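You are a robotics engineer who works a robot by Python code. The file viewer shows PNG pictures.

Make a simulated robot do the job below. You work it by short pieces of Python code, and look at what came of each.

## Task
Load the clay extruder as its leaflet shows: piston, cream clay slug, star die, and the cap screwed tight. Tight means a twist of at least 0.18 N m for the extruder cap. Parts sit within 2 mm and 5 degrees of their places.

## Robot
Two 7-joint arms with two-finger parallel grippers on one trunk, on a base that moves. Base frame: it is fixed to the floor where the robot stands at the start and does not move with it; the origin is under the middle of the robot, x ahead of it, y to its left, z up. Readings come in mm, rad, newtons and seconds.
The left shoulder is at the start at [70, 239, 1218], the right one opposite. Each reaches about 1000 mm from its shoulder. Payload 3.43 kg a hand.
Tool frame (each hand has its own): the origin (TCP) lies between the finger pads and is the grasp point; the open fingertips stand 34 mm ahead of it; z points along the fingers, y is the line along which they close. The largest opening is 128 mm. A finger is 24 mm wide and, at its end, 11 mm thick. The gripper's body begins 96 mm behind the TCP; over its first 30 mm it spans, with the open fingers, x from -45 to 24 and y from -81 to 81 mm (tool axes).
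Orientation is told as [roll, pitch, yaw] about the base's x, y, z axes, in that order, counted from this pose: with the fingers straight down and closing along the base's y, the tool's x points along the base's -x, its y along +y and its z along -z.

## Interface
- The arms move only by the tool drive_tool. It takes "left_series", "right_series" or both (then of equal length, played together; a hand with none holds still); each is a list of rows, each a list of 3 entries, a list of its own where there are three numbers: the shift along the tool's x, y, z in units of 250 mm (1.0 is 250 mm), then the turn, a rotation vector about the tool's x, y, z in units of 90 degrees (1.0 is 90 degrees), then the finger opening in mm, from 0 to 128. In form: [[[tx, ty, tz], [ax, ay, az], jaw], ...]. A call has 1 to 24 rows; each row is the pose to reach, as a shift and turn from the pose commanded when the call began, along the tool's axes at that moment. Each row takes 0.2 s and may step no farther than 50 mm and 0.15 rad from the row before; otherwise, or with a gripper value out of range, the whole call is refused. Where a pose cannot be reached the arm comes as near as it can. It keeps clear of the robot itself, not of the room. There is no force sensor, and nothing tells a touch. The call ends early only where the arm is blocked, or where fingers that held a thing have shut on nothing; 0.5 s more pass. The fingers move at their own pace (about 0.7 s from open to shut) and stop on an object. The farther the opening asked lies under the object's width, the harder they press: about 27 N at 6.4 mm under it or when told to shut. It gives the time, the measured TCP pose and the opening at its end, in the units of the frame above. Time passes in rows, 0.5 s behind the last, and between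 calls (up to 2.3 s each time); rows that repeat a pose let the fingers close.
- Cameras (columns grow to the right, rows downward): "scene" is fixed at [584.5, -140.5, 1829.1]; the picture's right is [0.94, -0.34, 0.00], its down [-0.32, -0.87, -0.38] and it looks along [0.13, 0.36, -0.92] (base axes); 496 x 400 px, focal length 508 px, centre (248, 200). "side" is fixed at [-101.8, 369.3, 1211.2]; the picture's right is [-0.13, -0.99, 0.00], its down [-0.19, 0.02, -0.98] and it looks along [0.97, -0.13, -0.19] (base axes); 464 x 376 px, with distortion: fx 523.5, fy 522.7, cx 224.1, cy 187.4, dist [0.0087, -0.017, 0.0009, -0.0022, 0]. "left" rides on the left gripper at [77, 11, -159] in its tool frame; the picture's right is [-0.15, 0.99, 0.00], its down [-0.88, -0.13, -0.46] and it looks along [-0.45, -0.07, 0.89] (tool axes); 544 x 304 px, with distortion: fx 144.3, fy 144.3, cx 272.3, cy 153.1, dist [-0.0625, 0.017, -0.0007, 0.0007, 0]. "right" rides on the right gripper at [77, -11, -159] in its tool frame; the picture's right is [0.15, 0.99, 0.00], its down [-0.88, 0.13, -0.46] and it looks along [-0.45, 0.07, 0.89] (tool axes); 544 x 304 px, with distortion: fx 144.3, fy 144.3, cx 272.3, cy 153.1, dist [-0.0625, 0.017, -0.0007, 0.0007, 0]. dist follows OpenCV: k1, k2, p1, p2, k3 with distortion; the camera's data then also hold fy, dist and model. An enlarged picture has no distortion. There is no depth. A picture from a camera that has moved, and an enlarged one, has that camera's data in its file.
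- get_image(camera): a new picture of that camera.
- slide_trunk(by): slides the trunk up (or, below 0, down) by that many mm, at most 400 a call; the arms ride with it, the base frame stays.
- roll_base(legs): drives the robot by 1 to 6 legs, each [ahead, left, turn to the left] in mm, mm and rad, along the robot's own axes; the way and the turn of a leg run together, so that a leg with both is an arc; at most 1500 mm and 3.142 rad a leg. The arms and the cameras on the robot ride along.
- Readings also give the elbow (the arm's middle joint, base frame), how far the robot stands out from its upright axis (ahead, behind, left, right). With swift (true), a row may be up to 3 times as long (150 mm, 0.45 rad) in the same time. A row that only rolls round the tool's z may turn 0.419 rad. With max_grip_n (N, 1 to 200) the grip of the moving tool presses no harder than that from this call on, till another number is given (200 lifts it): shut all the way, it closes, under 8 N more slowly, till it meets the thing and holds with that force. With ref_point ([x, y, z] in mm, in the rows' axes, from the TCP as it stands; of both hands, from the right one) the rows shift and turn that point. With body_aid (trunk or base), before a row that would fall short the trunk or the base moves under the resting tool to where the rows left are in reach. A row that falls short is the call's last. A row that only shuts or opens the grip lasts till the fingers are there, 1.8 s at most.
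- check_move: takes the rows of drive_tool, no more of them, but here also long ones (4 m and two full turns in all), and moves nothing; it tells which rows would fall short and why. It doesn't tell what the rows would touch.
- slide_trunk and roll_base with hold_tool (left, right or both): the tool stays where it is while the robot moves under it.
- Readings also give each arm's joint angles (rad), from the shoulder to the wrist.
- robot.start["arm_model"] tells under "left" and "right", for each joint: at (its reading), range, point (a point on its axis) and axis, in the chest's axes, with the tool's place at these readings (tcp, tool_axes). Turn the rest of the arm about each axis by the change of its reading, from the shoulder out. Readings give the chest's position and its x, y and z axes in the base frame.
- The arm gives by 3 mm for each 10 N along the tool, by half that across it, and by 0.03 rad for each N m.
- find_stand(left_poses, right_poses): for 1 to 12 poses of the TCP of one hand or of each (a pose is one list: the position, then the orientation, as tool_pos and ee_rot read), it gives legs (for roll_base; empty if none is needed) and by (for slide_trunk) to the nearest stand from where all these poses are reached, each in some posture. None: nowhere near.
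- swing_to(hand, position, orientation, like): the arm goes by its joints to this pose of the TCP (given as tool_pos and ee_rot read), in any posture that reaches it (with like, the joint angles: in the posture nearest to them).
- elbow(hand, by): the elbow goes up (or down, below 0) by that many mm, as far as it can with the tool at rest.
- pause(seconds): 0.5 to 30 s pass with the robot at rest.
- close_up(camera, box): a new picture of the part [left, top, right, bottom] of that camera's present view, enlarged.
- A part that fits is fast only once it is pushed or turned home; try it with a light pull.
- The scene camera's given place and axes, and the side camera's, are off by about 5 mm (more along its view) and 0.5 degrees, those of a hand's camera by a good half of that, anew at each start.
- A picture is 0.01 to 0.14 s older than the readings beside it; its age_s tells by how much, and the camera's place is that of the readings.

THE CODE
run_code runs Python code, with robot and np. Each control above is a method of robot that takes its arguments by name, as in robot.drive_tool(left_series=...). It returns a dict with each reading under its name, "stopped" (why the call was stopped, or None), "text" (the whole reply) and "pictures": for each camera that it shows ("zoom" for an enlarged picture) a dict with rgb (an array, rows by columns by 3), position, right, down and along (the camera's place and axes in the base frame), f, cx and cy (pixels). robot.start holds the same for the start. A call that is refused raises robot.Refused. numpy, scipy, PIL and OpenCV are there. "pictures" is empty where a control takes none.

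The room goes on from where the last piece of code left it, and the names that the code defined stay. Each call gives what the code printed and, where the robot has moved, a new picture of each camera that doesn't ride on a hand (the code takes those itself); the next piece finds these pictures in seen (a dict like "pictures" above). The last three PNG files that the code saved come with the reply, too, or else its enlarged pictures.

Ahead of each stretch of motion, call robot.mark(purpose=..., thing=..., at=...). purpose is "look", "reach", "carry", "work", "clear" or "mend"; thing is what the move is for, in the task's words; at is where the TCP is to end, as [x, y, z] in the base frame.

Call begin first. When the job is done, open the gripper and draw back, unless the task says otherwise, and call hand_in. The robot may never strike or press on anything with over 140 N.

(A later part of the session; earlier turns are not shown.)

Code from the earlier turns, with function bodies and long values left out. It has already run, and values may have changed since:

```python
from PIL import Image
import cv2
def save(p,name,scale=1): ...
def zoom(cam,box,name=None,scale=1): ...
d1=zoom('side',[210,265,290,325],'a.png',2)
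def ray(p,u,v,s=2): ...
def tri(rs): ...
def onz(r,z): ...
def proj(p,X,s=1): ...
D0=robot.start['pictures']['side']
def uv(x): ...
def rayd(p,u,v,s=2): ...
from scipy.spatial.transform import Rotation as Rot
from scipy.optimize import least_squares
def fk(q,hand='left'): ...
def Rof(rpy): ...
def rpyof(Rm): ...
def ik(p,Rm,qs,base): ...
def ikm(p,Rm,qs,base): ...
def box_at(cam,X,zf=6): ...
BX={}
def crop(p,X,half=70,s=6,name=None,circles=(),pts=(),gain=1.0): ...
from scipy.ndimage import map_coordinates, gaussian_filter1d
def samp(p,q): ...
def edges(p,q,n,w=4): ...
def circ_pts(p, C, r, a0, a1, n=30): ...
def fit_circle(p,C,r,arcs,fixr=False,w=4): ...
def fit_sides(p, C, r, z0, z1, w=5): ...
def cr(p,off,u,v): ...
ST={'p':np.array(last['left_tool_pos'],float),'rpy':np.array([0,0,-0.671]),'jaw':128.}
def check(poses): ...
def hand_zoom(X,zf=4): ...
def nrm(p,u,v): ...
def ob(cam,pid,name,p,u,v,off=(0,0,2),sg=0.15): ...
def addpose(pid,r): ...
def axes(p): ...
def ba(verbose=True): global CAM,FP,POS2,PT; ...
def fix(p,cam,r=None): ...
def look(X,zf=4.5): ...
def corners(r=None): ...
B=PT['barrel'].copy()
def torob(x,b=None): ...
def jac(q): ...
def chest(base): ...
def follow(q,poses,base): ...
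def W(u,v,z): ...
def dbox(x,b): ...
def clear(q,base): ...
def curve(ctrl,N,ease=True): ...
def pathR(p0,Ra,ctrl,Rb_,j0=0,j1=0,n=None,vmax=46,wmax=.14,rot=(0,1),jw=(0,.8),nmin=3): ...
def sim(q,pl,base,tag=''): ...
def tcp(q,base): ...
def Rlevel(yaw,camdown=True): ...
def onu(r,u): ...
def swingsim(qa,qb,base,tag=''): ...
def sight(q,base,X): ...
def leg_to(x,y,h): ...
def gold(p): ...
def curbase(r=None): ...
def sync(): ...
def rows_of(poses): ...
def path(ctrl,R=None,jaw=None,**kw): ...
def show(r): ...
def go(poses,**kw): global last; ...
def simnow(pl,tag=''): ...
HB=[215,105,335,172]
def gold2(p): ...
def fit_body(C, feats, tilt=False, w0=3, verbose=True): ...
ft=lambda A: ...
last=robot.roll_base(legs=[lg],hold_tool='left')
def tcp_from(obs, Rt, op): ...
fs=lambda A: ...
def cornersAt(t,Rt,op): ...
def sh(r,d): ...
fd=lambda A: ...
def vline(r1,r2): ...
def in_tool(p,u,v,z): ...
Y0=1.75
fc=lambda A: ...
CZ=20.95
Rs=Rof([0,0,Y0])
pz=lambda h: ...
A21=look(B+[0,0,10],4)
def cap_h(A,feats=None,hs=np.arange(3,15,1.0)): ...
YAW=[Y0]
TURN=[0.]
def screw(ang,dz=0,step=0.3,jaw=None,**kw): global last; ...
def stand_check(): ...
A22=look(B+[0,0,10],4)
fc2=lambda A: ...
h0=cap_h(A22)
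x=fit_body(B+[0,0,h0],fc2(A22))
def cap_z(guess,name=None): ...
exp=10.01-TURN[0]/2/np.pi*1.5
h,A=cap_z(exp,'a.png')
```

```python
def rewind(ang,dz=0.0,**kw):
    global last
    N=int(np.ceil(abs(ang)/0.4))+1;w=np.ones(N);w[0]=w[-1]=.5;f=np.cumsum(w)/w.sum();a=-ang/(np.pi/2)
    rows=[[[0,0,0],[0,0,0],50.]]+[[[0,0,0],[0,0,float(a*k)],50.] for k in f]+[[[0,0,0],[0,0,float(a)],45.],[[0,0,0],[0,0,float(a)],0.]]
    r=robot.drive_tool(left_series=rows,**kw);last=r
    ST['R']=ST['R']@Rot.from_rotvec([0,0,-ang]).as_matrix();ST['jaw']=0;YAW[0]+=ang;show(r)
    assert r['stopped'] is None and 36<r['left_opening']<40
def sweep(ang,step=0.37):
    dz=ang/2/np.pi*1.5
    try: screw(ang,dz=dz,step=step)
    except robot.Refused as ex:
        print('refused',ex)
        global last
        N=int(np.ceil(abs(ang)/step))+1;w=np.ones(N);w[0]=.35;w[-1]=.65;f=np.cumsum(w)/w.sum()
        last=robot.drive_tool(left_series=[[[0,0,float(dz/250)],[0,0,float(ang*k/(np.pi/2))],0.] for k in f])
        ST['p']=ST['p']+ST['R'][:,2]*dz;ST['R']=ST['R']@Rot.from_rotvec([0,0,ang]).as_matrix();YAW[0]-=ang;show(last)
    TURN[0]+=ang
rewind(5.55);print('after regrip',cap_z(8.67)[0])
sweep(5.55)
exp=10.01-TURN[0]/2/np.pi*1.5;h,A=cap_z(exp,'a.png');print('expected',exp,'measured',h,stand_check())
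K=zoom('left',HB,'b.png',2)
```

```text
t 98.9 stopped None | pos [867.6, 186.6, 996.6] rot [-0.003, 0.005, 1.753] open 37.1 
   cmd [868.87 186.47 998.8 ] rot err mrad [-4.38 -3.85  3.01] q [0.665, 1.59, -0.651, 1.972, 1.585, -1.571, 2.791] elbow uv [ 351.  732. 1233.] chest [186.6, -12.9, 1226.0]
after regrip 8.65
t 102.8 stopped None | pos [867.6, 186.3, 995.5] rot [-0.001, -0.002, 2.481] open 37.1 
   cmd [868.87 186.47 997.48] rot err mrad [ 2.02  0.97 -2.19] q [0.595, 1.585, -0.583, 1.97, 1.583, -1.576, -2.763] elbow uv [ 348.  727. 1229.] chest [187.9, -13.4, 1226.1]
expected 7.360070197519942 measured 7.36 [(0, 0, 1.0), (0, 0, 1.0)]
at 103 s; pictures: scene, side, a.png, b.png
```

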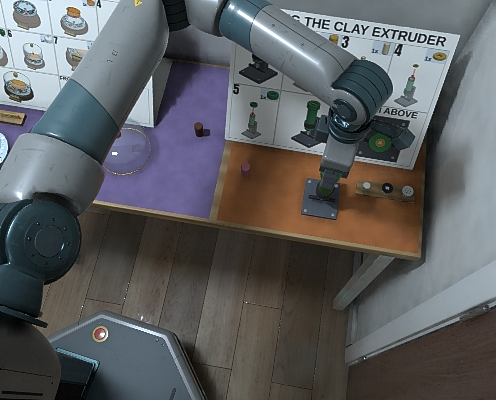

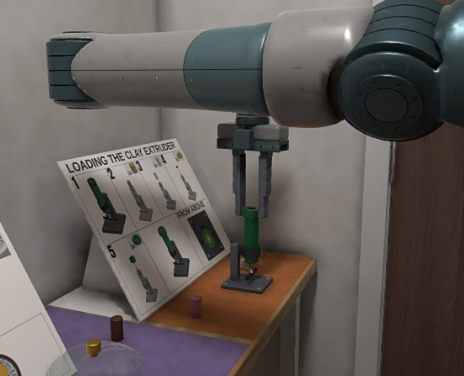

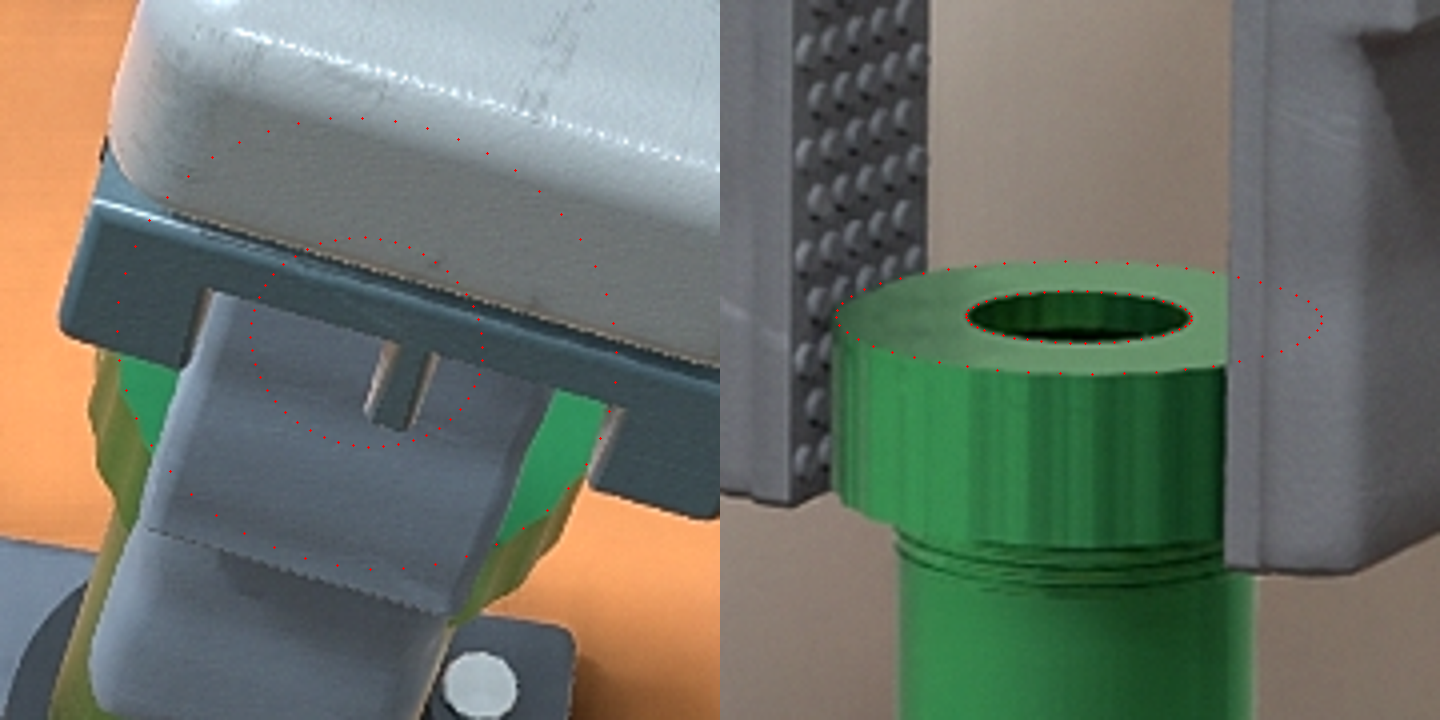

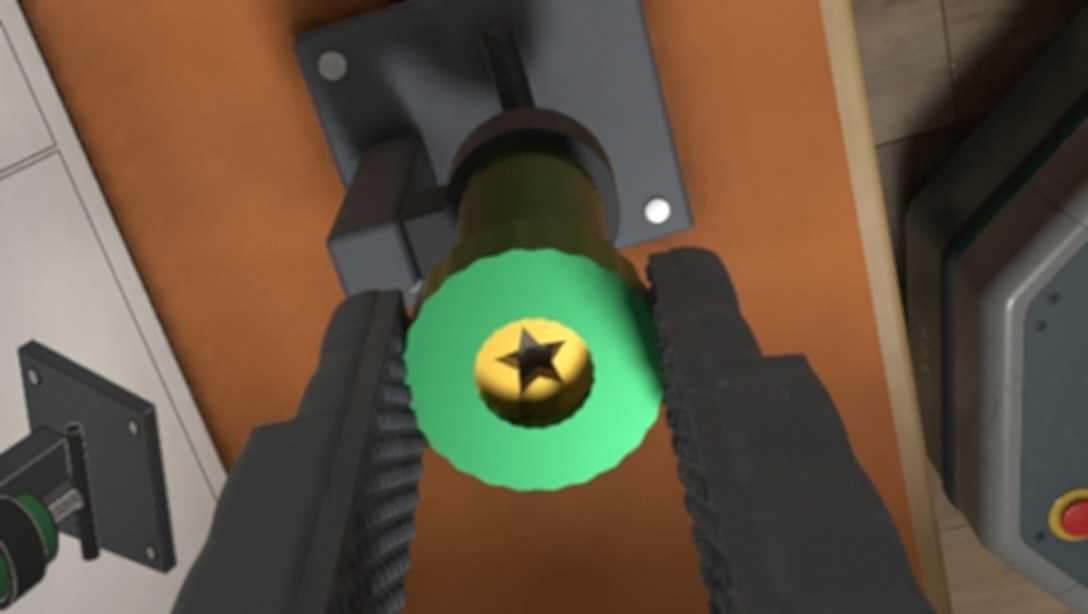

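```python
for k in range(2):
    rewind(5.55);sweep(5.55)
    exp=10.01-TURN[0]/2/np.pi*1.5;h,A=cap_z(exp,'ab'[k]+'.png');sc=stand_check();print('expected',exp,'measured',h,sc)
    if abs(h-exp)>0.1 or any(abs(s[0])+abs(s[1])>1 for s in sc) or last['stopped']:break
K=zoom('left',HB,'c.png',2)
```

```text
t 108.0 stopped None | pos [868.1, 186.4, 995.8] rot [-0.001, 0.001, 1.747] open 38.1 
   cmd [868.87 186.47 997.48] rot err mrad [-0.81 -1.16 -3.  ] q [0.539, 1.587, -0.529, 1.969, 1.585, -1.573, 2.787] elbow uv [ 350.  732. 1235.] chest [186.9, -11.4, 1225.2]
t 111.7 stopped None | pos [867.7, 187.1, 993.9] rot [0.0, 0.0, 2.486] open 38.1 
   cmd [868.87 186.47 996.15] rot err mrad [0.   0.   2.81] q [0.494, 1.588, -0.489, 1.969, 1.585, -1.569, -2.759] elbow uv [ 347.  730. 1232.] chest [186.8, -11.9, 1225.2]
expected 6.035105296279914 measured 6.02 [(0, 0, 1.0), (0, 0, 1.0)]
t 116.8 stopped None | pos [867.7, 186.2, 996.2] rot [-0.005, 0.002, 1.756] open 37.5 
   cmd [868.87 186.47 996.15] rot err mrad [-1.06 -5.28  6.  ] q [0.461, 1.59, -0.456, 1.969, 1.585, -1.564, 2.793] elbow uv [ 344.  731. 1236.] chest [186.5, -11.8, 1225.2]
t 120.5 stopped None | pos [869.3, 185.7, 994.6] rot [0.0, 0.001, 2.479] open 37.5 
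   cmd [868.87 186.47 994.83] rot err mrad [-0.61 -0.79 -4.19] q [0.433, 1.593, -0.433, 1.969, 1.587, -1.559, -2.766] elbow uv [ 349.  728. 1233.] chest [186.3, -12.9, 1226.8]
expected 4.710140395039885 measured 4.67 [(0, 0, 1.0), (0, 0, 1.0)]
at 121 s; pictures: scene, side, a.png, b.png, c.png
```

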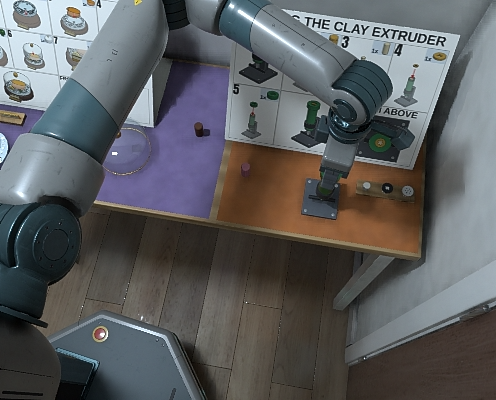

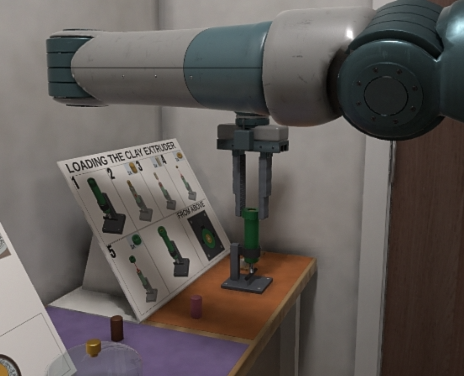

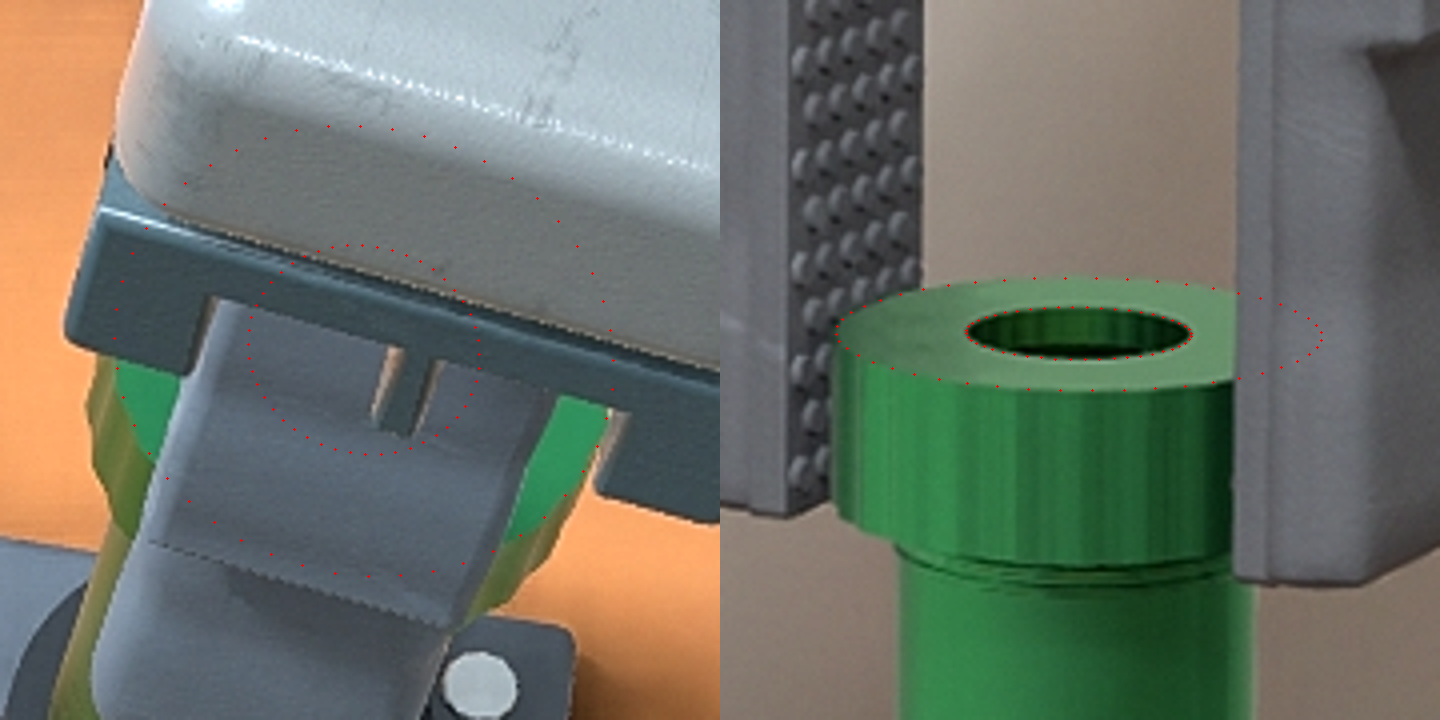

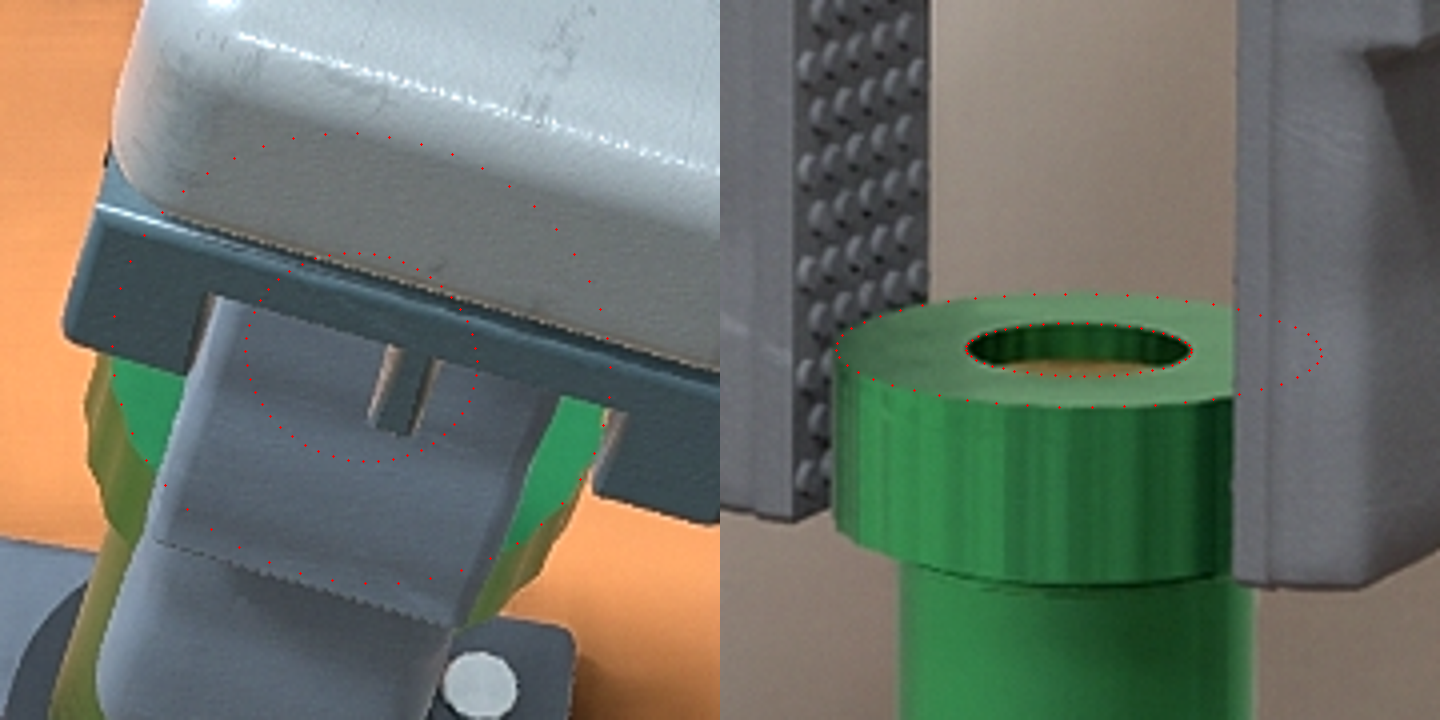

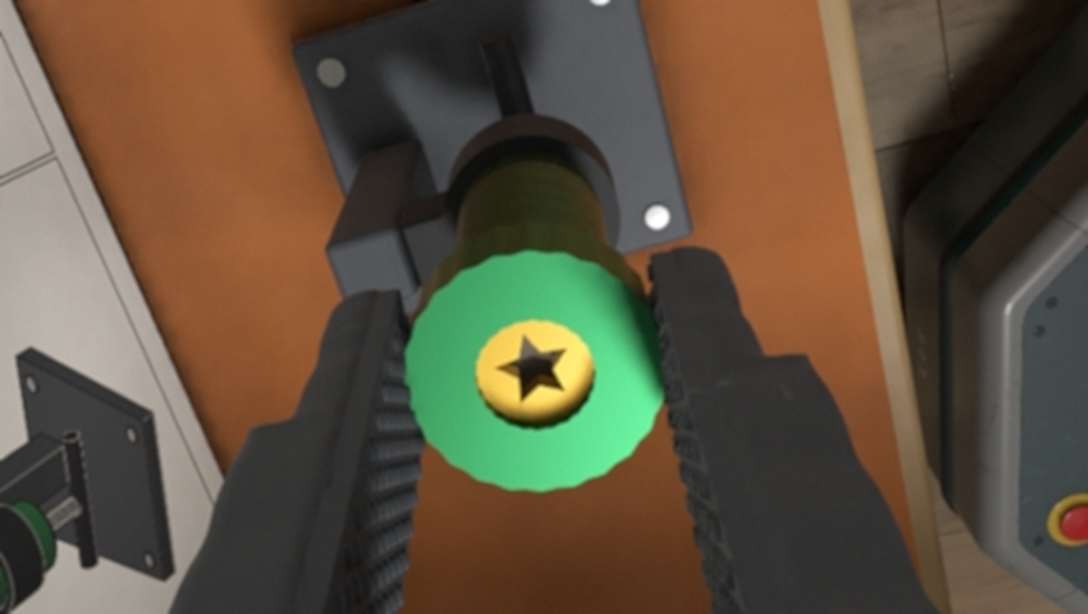

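```python
def ribs(name=None,z=18.3):
    p=zoom('left',[222,158,313,209],name,2);c,Rc=CAM['left'];p=dict(p);p['position']=c;p['right'],p['down'],p['along']=Rc.T
    t=np.radians(np.r_[np.arange(-58,58,.5),np.arange(125,235,.5)]);d=np.c_[np.cos(t),np.sin(t),0*t];C=np.array([0,0,z])
    q=proj(p,C+19.35*d);n=proj(p,C+20.35*d)-q;sc=np.linalg.norm(n,axis=1);n/=sc[:,None]
    e,g=edges(p,q,n,7);r=((e-q)*n).sum(1)/sc;out=[]
    for k in (20,22,24,26,28):
        M=np.c_[np.ones_like(t),np.cos(t),np.sin(t),np.cos(2*t),np.sin(2*t),np.cos(k*t),np.sin(k*t)]
        a=least_squares(lambda a:M@a-r,np.zeros(7),loss='soft_l1',f_scale=.05).x;out.append((round(float(np.hypot(a[5],a[6])),3),k,round(float(np.arctan2(a[6],a[5])/k),4)))
    return max(out)
rewind(4.4);print('ribs',ribs('a.png'))
sweep(2.75);print('ribs',ribs('b.png'))
exp=10.01-TURN[0]/2/np.pi*1.5;h,A=cap_z(exp,'c.png');print('expected',exp,'measured',h,stand_check())
```

```text
t 125.1 stopped None | pos [868.5, 186.7, 994.9] rot [-0.002, 0.004, 0.604] open 38.2 
   cmd [868.87 186.47 994.83] rot err mrad [-3.91  2.16  4.  ] q [0.414, 1.597, -0.417, 1.969, 1.592, -1.55, 1.637] elbow uv [ 347.  728. 1235.] chest [186.6, -12.7, 1226.8]
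ribs (0.287, 26, 0.0531)
t 127.4 stopped None | pos [868.3, 186.0, 993.5] rot [0.001, -0.002, -2.152] open 38.2 
   cmd [868.87 186.47 994.17] rot err mrad [-2.22  0.26 -2.  ] q [0.403, 1.593, -0.407, 1.969, 1.588, -1.555, -1.115] elbow uv [ 347.  730. 1233.] chest [186.8, -12.6, 1226.8]
ribs (0.2, 26, 0.0372)
expected 4.053626254785817 measured 3.95 [(0, 0, 1.0), (0, 0, 1.0)]
at 127 s; pictures: scene, side, a.png, b.png, c.png
```

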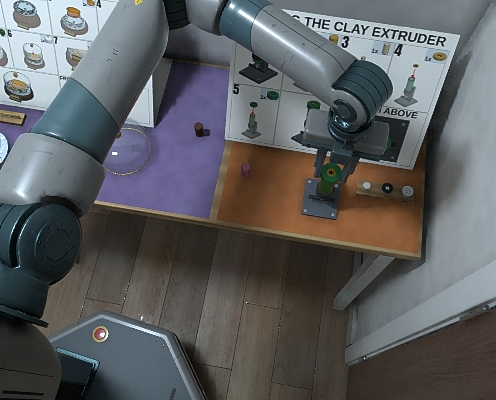

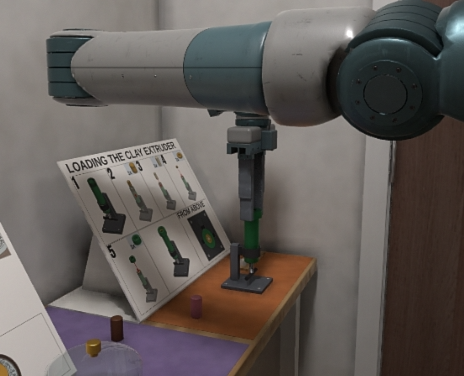

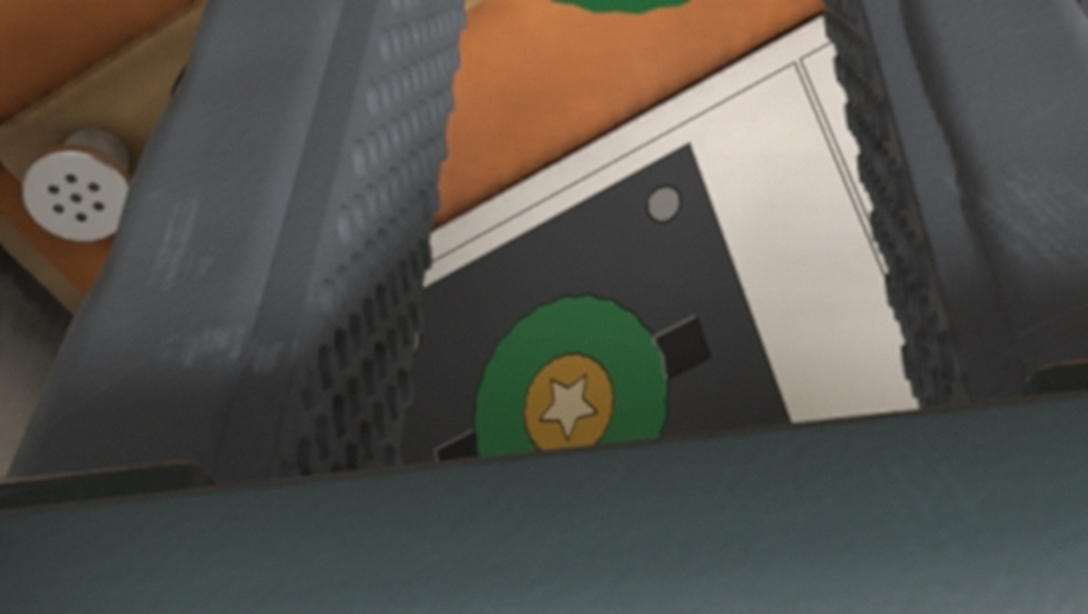

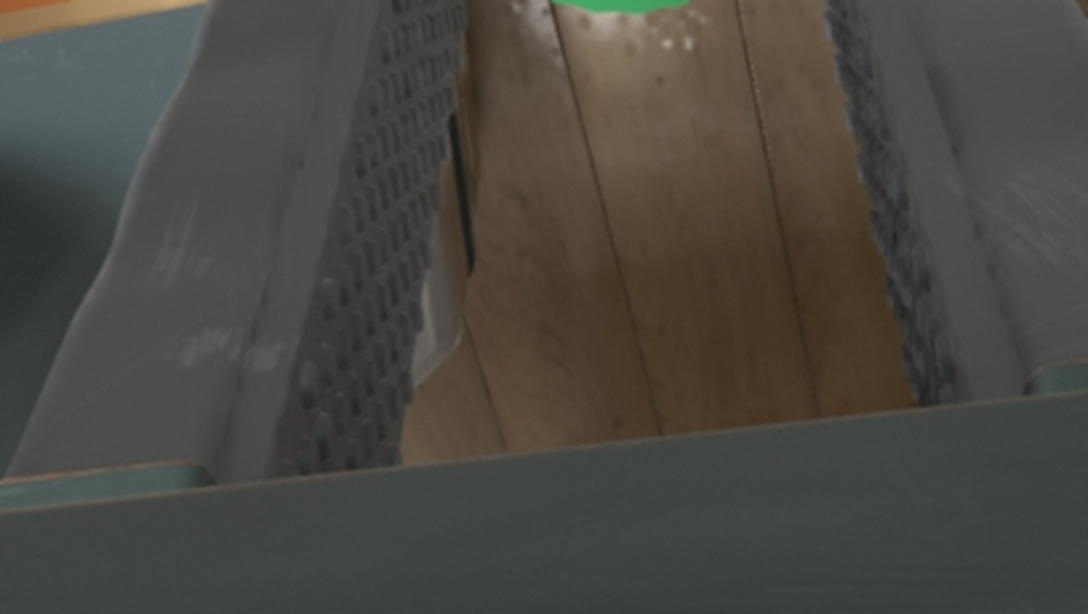

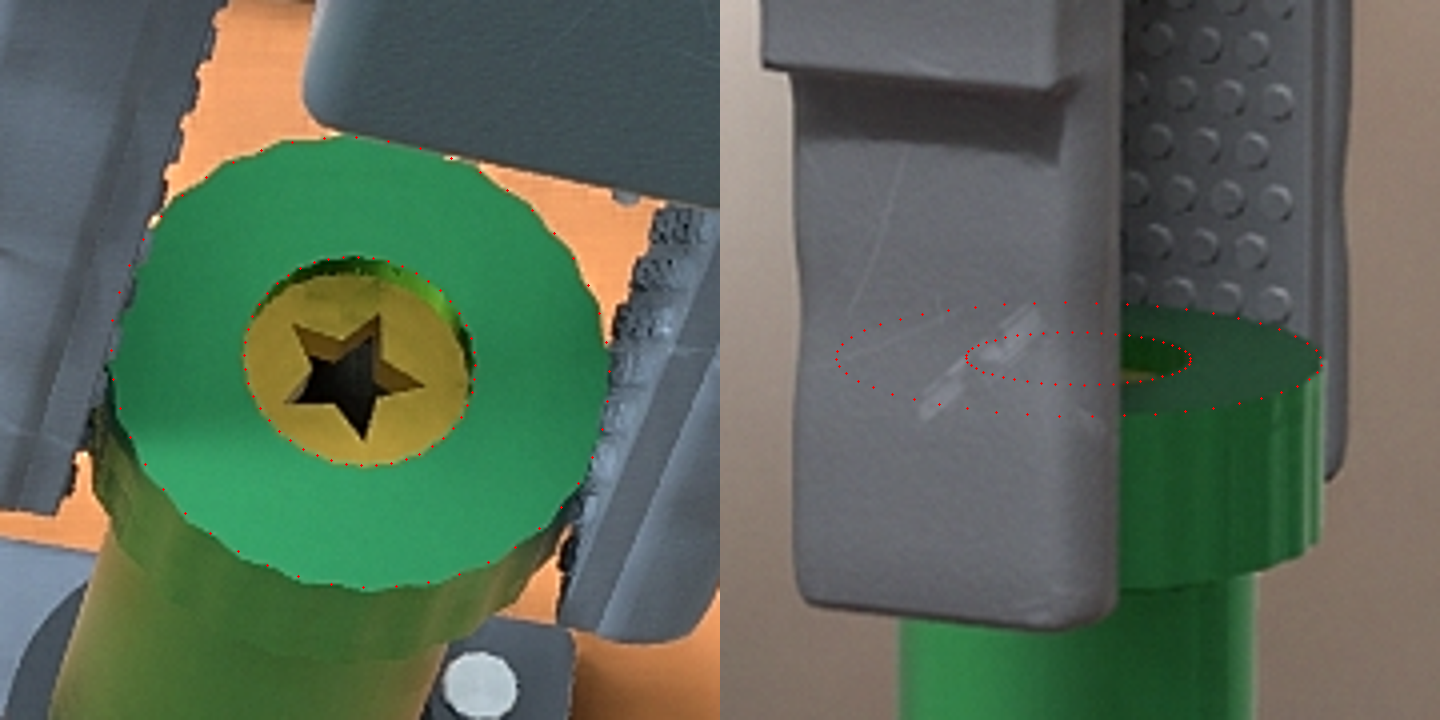

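```python
def ribs(name=None,z=18.3):
    p=zoom('left',[229,120,320,171],name,2);c,Rc=CAM['left'];p=dict(p);p['position']=c;p['right'],p['down'],p['along']=Rc.T
    t=np.radians(np.r_[np.arange(-58,58,.5),np.arange(125,235,.5)]);d=np.c_[np.cos(t),np.sin(t),0*t];C=np.array([0,0,z])
    q=proj(p,C+19.35*d);n=proj(p,C+20.35*d)-q;sc=np.linalg.norm(n,axis=1);n/=sc[:,None]
    e,g=edges(p,q,n,7);r=((e-q)*n).sum(1)/sc;out=[]
    for k in (20,22,24,26,28):
        M=np.c_[np.ones_like(t),np.cos(t),np.sin(t),np.cos(2*t),np.sin(2*t),np.cos(k*t),np.sin(k*t)]
        a=least_squares(lambda a:M@a-r,np.zeros(7),loss='soft_l1',f_scale=.05).x;out.append((round(float(np.hypot(a[5],a[6])),3),k,round(float(np.arctan2(a[6],a[5])/k),4)))
    return max(out)
r0=ribs('a.png');print('ribs',r0)
for k in range(4):
    screw(0.2,step=0.12);TURN[0]+=0.2;r1=ribs('b.png');per=2*np.pi/r0[1];slip=(r1[2]-r0[2]+per/2)%per-per/2
    lag=Rot.from_matrix(Rof(last['left_ee_rot'])@ST['R'].T).as_rotvec()[2];sc=stand_check();print('ribs',r1,'slip',round(slip,4),'lag',round(lag,4),sc)
    if abs(slip)>0.02 or lag>0.014 or any(abs(s[0])+abs(s[1])>1 for s in sc) or last['stopped']:break
exp=10.01-TURN[0]/2/np.pi*1.5;h,A=cap_z(exp,'c.png');print('expected',exp,'measured',h)
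```

```text
ribs (0.183, 24, 0.0462)
t 128.6 stopped None | pos [868.3, 185.9, 993.5] rot [-0.001, 0.001, -2.345] open 38.2 
   cmd [868.87 186.47 994.17] rot err mrad [1.41 0.01 5.  ] q [0.403, 1.59, -0.403, 1.97, 1.583, -1.56, -1.309] elbow uv [ 348.  729. 1232.] chest [187.1, -13.1, 1226.3]
ribs (0.168, 24, 0.0472) slip 0.001 lag 0.005 [(0, 0, 1.0), (0, 0, 1.0)]
t 129.5 stopped None | pos [868.3, 185.9, 993.5] rot [0.001, -0.004, -2.536] open 38.2 
   cmd [868.87 186.47 994.17] rot err mrad [-3.08  2.74 14.  ] q [0.401, 1.593, -0.407, 1.969, 1.587, -1.555, -1.501] elbow uv [ 349.  729. 1234.] chest [187.0, -13.6, 1226.3]
ribs (0.175, 24, 0.0485) slip 0.0023 lag 0.014 [(0, 0, 1.0), (0, 0, 1.0)]
expected 3.9581332889306795 measured 3.94
at 129 s; pictures: scene, side, a.png, b.png, c.png
```

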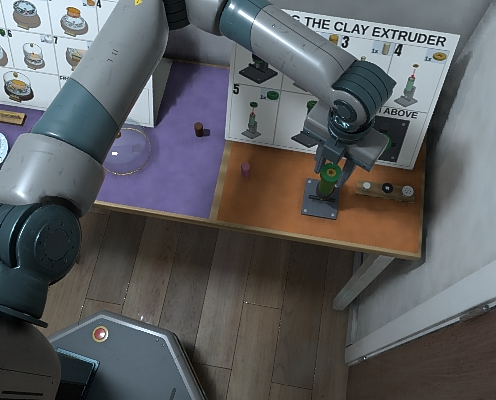

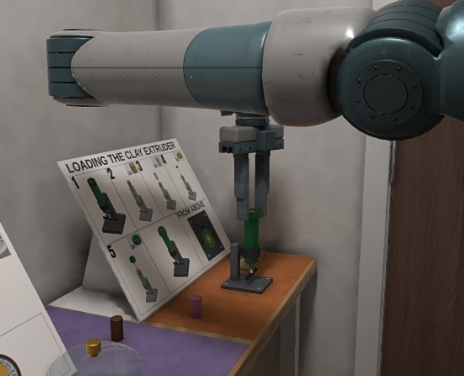

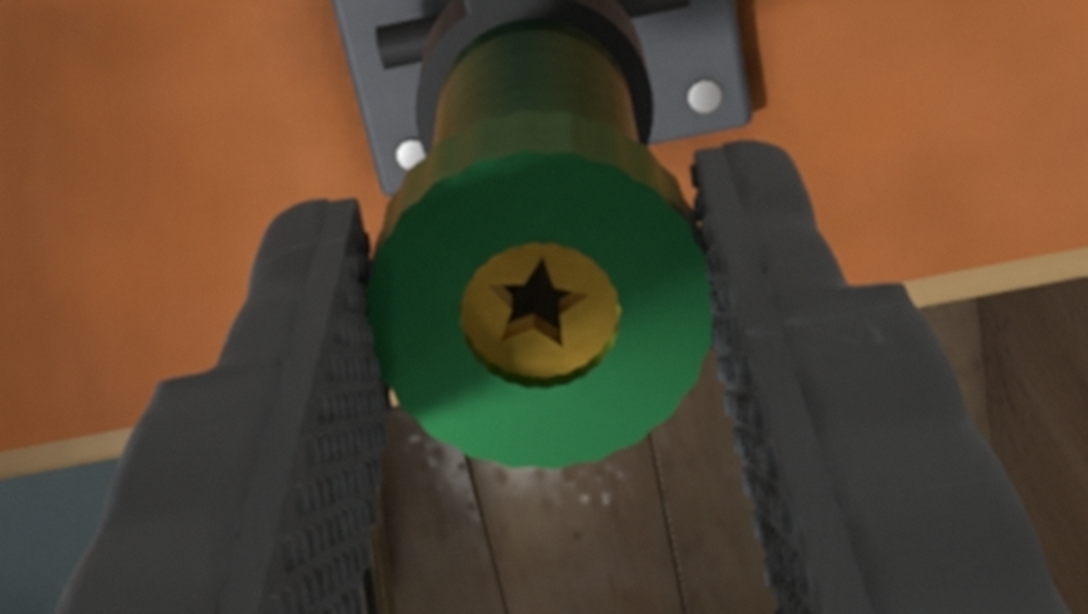

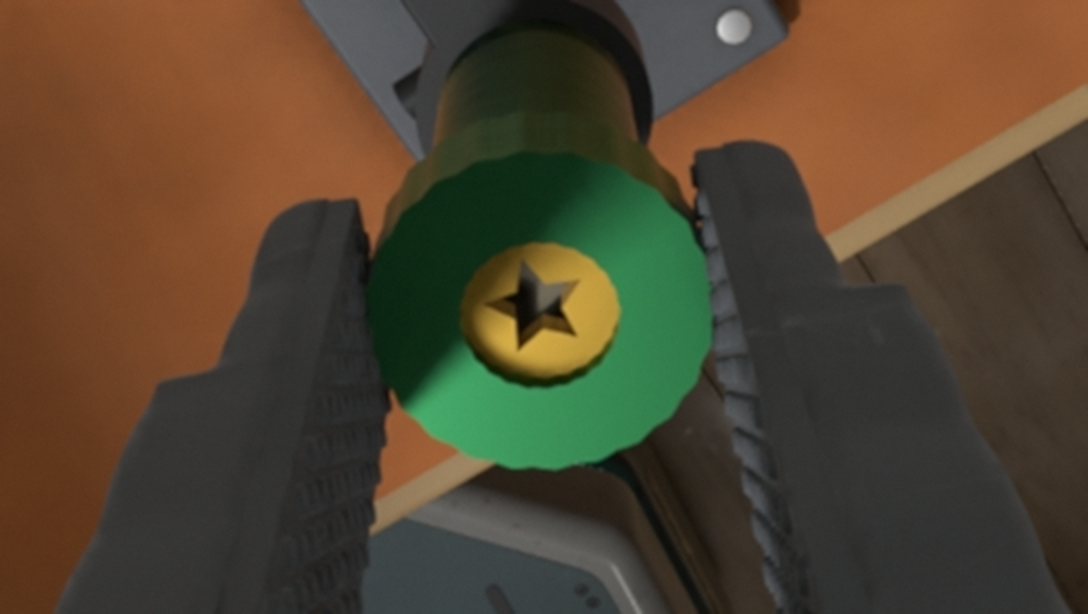

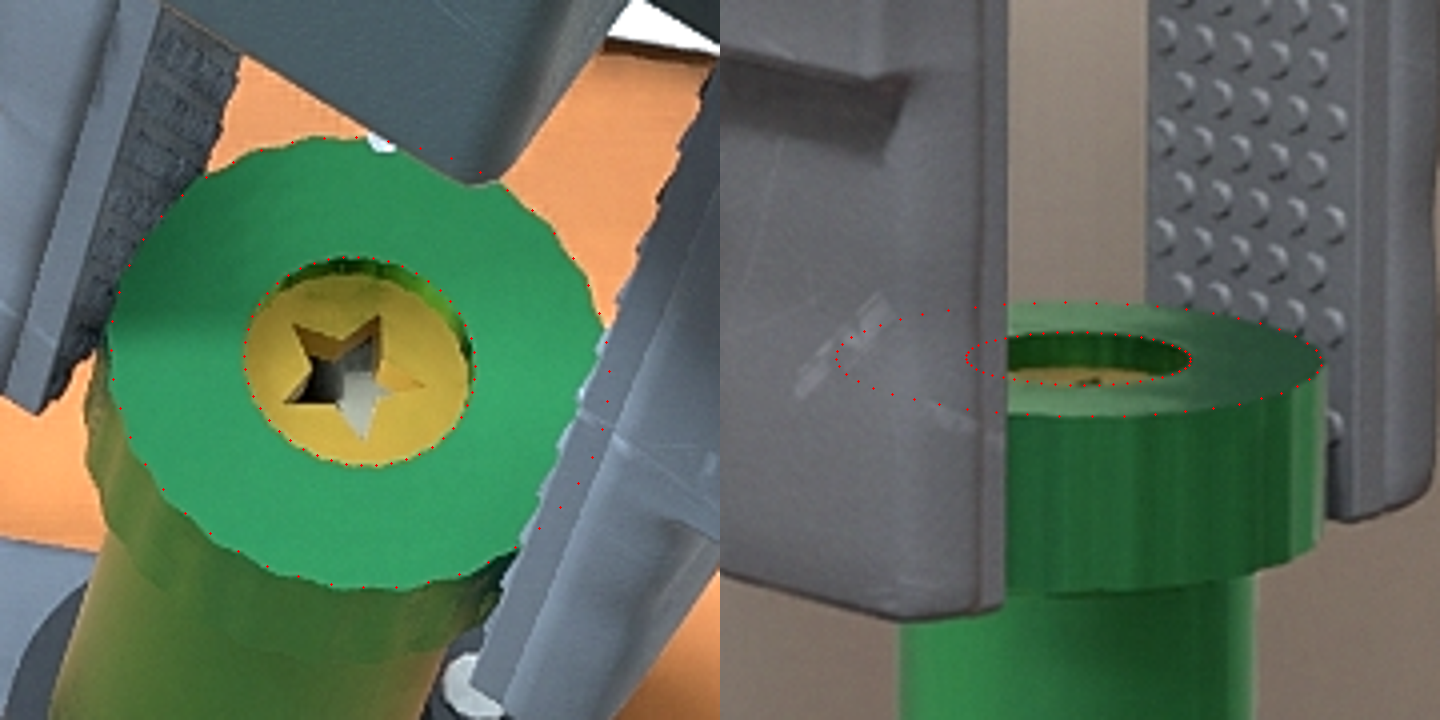

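```python
screw(0.14,step=0.08);TURN[0]+=0.14;r1=ribs('b.png');slip=(r1[2]-r0[2]+per/2)%per-per/2
lag=Rot.from_matrix(Rof(last['left_ee_rot'])@ST['R'].T).as_rotvec()[2];print('ribs',r1,'slip',round(slip,4),'lag',round(lag,4),stand_check())
h,A=cap_z(3.9,'c.png');print('measured',h)
```

```text
t 130.4 stopped None | pos [868.8, 186.2, 993.4] rot [0.005, 0.0, -2.677] open 38.4 
   cmd [868.87 186.47 994.17] rot err mrad [-4.48 -2.21 13.  ] q [0.4, 1.597, -0.407, 1.97, 1.587, -1.546, -1.642] elbow uv [ 347.  730. 1232.] chest [187.1, -13.3, 1226.3]
ribs (0.153, 24, -0.0106) slip -0.0568 lag 0.013 [(0, 0, 1.0), (0, 0, 1.0)]
measured 3.94
at 130 s; pictures: scene, side, b.png, c.png
```

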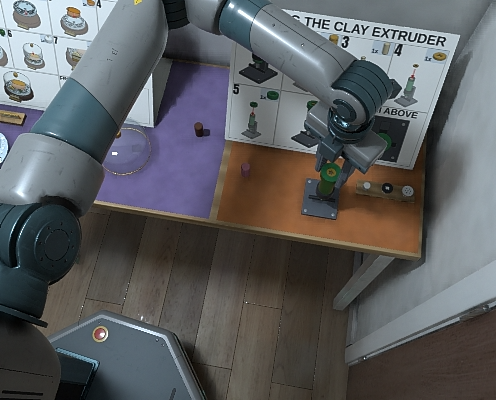

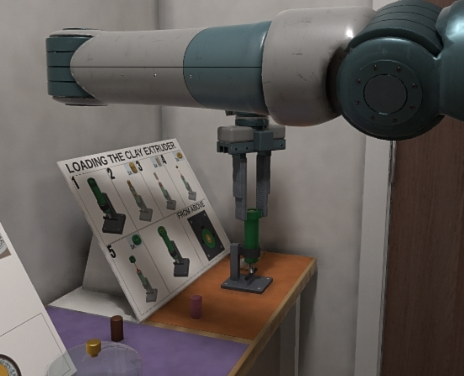

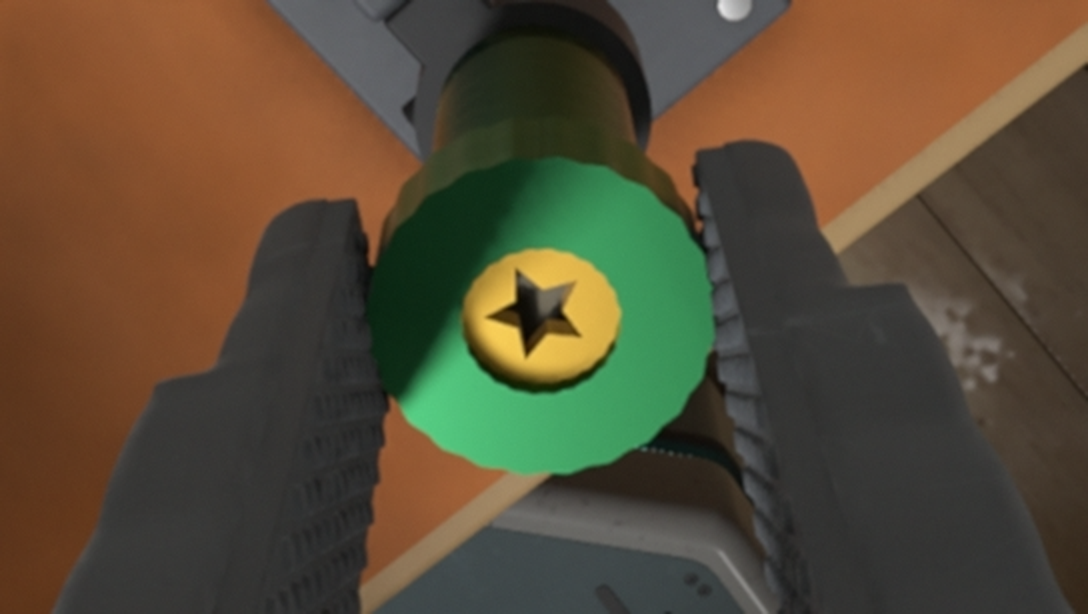

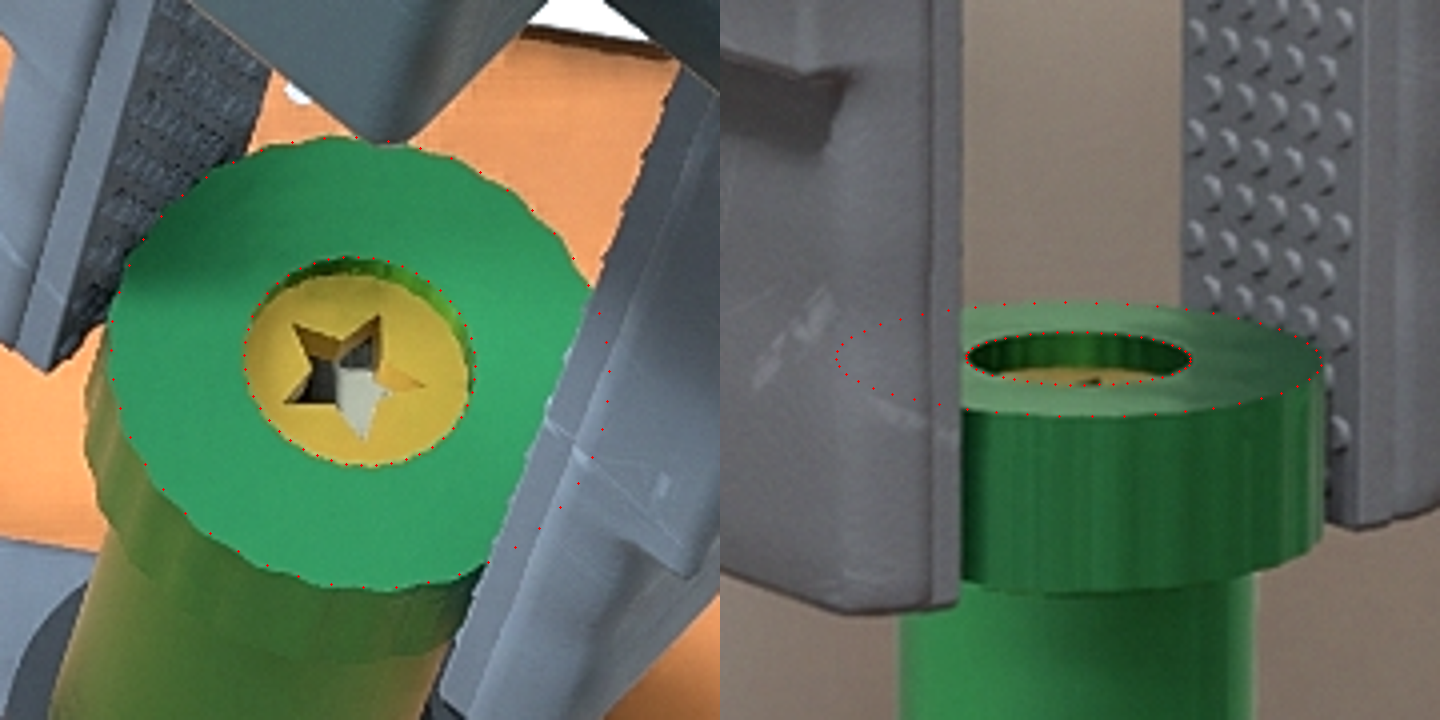

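```python
Hb=fix(zoom('left',[180,60,370,166]),'left');yb=last['left_ee_rot'][2]
endp=ST['p']+W(-70,-70,120)
robot.mark(purpose='clear',thing='extruder cap',at=[float(k) for k in endp.round()])
A_before=fix(zoom('scene',BX['barrel','scene']),'scene')
go([(ST['p'],ST['R'],60)])
Ha=fix(zoom('left',[180,60,370,166],'a.png',2),'left');print('yaw change by readings',last['left_ee_rot'][2]-yb)
ga,gb=[cv2.cvtColor(p['rgb'],cv2.COLOR_RGB2GRAY) for p in (Hb,Ha)];m=np.zeros_like(ga);m[:185]=255;m[:,:150]=255;m[:,420:]=255
f0=cv2.goodFeaturesToTrack(ga,150,0.01,5,mask=m);f1,st,_=cv2.calcOpticalFlowPyrLK(ga,gb,f0,None);f0=f0[st[:,0]==1,0];f1=f1[st[:,0]==1,0]
a=np.array([onz(ray(Hb,*k,1),825)[:2] for k in f0]);b=np.array([onz(ray(Hb,*k,1),825)[:2] for k in f1])
M,inl=cv2.estimateAffinePartial2D(a,b,ransacReprojThreshold=0.4);print('yaw change by picture',-np.arctan2(M[1,0],M[0,0]),inl.sum(),len(a))
h,A=cap_z(3.9,'c.png');print('cap top',h)
```

```text
t 130.9 stopped None | pos [867.9, 185.8, 993.0] rot [0.006, -0.001, -2.687] open 60.2 
   cmd [868.87 186.47 994.17] rot err mrad [-5.83 -1.73  3.  ] q [0.4, 1.595, -0.407, 1.97, 1.587, -1.548, -1.649] elbow uv [ 347.  730. 1232.] chest [186.8, -13.2, 1226.3]
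yaw change by readings -0.009999999999999787
yaw change by picture -0.013649728079683912 59 88
cap top 3.92
at 131 s; pictures: scene, side, a.png, c.png
```

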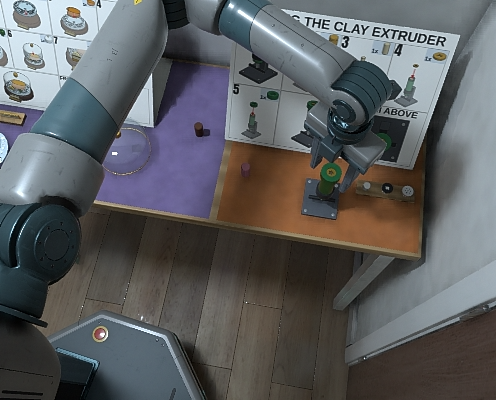

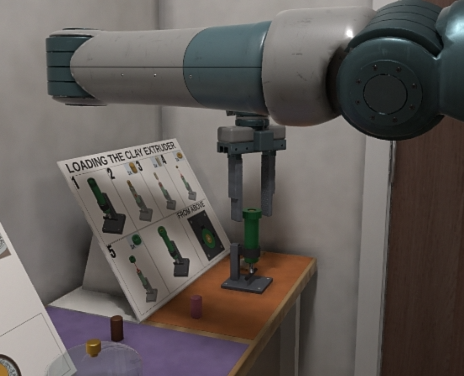

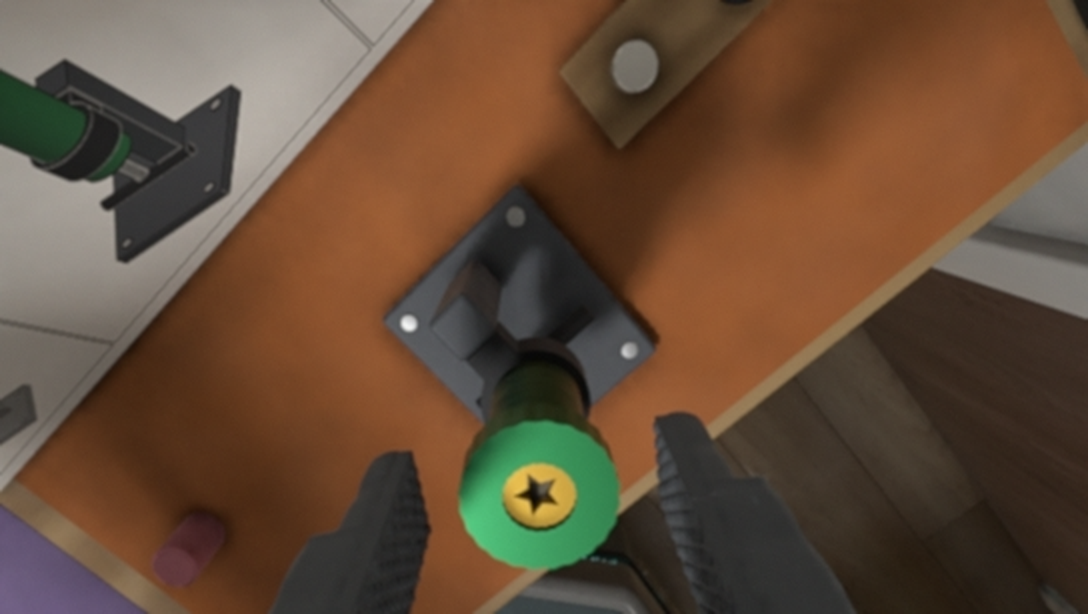

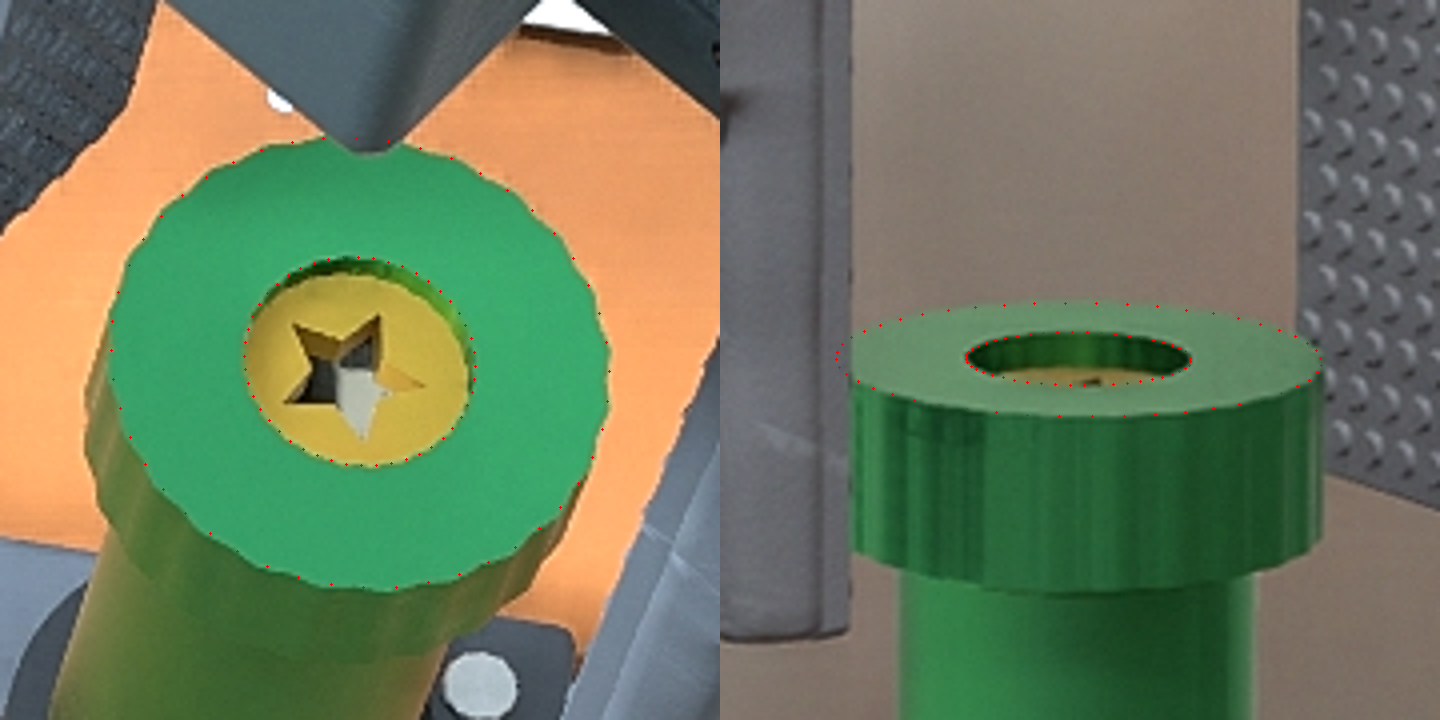

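```python
pl=path([ST['p']+[0,0,70],endp],jaw=90,vmax=36);simnow(pl)
go(pl)
h,A=cap_z(3.9);print('cap top',h,stand_check())
x=fit_body(B+[0,0,h],[(A[0],'arc',0,9,90,270),(A[0],'arc',0,19.35,-110,110),(A[1],'arc',0,19.35,110,250),(A[1],'arc',0,9,-80,80)],tilt=True);print('cap offset',x[:3]-B,'tilt deg',np.degrees(x[3:]/100))
zoom('scene',[215,120,435,265],'a.png',2);zoom('side',[180,195,320,330],'b.png',2)
Sn=robot.get_image(camera='scene')['pictures']['scene'];Dn=robot.get_image(camera='side')['pictures']['side']
Image.fromarray(np.hstack([D0['rgb'],Dn['rgb']])).save('c.png')
```

```text
7 q [ 0.58  1.58 -0.18  2.21  1.83 -1.88 -1.36] err 0.1 margin 0.13 j6 (86, 'up', 'leafC') elbow [ 349.  731. 1239.]
t 132.8 stopped None | pos [772.9, 160.3, 1112.2] rot [0.007, 0.001, -2.686] open 90.4 
   cmd [ 773.39  160.43 1114.17] rot err mrad [-5.85 -3.97  4.  ] q [0.625, 1.614, -0.25, 2.227, 1.827, -1.834, -1.367] elbow uv [ 339.  729. 1253.] chest [186.7, -13.3, 1226.1]
cap top 3.92 [(0, 0, 1.0), (0, 0, 0.94)]
   res px [(0.03, 0.56), (-0.1, 0.55), (-0.04, 0.21), (-0.01, 0.13)]
cap offset [ 0.23 -0.01  3.92] tilt deg [ 0.13 -0.12]
at 133 s; pictures: scene, side, a.png, b.png, c.png
```

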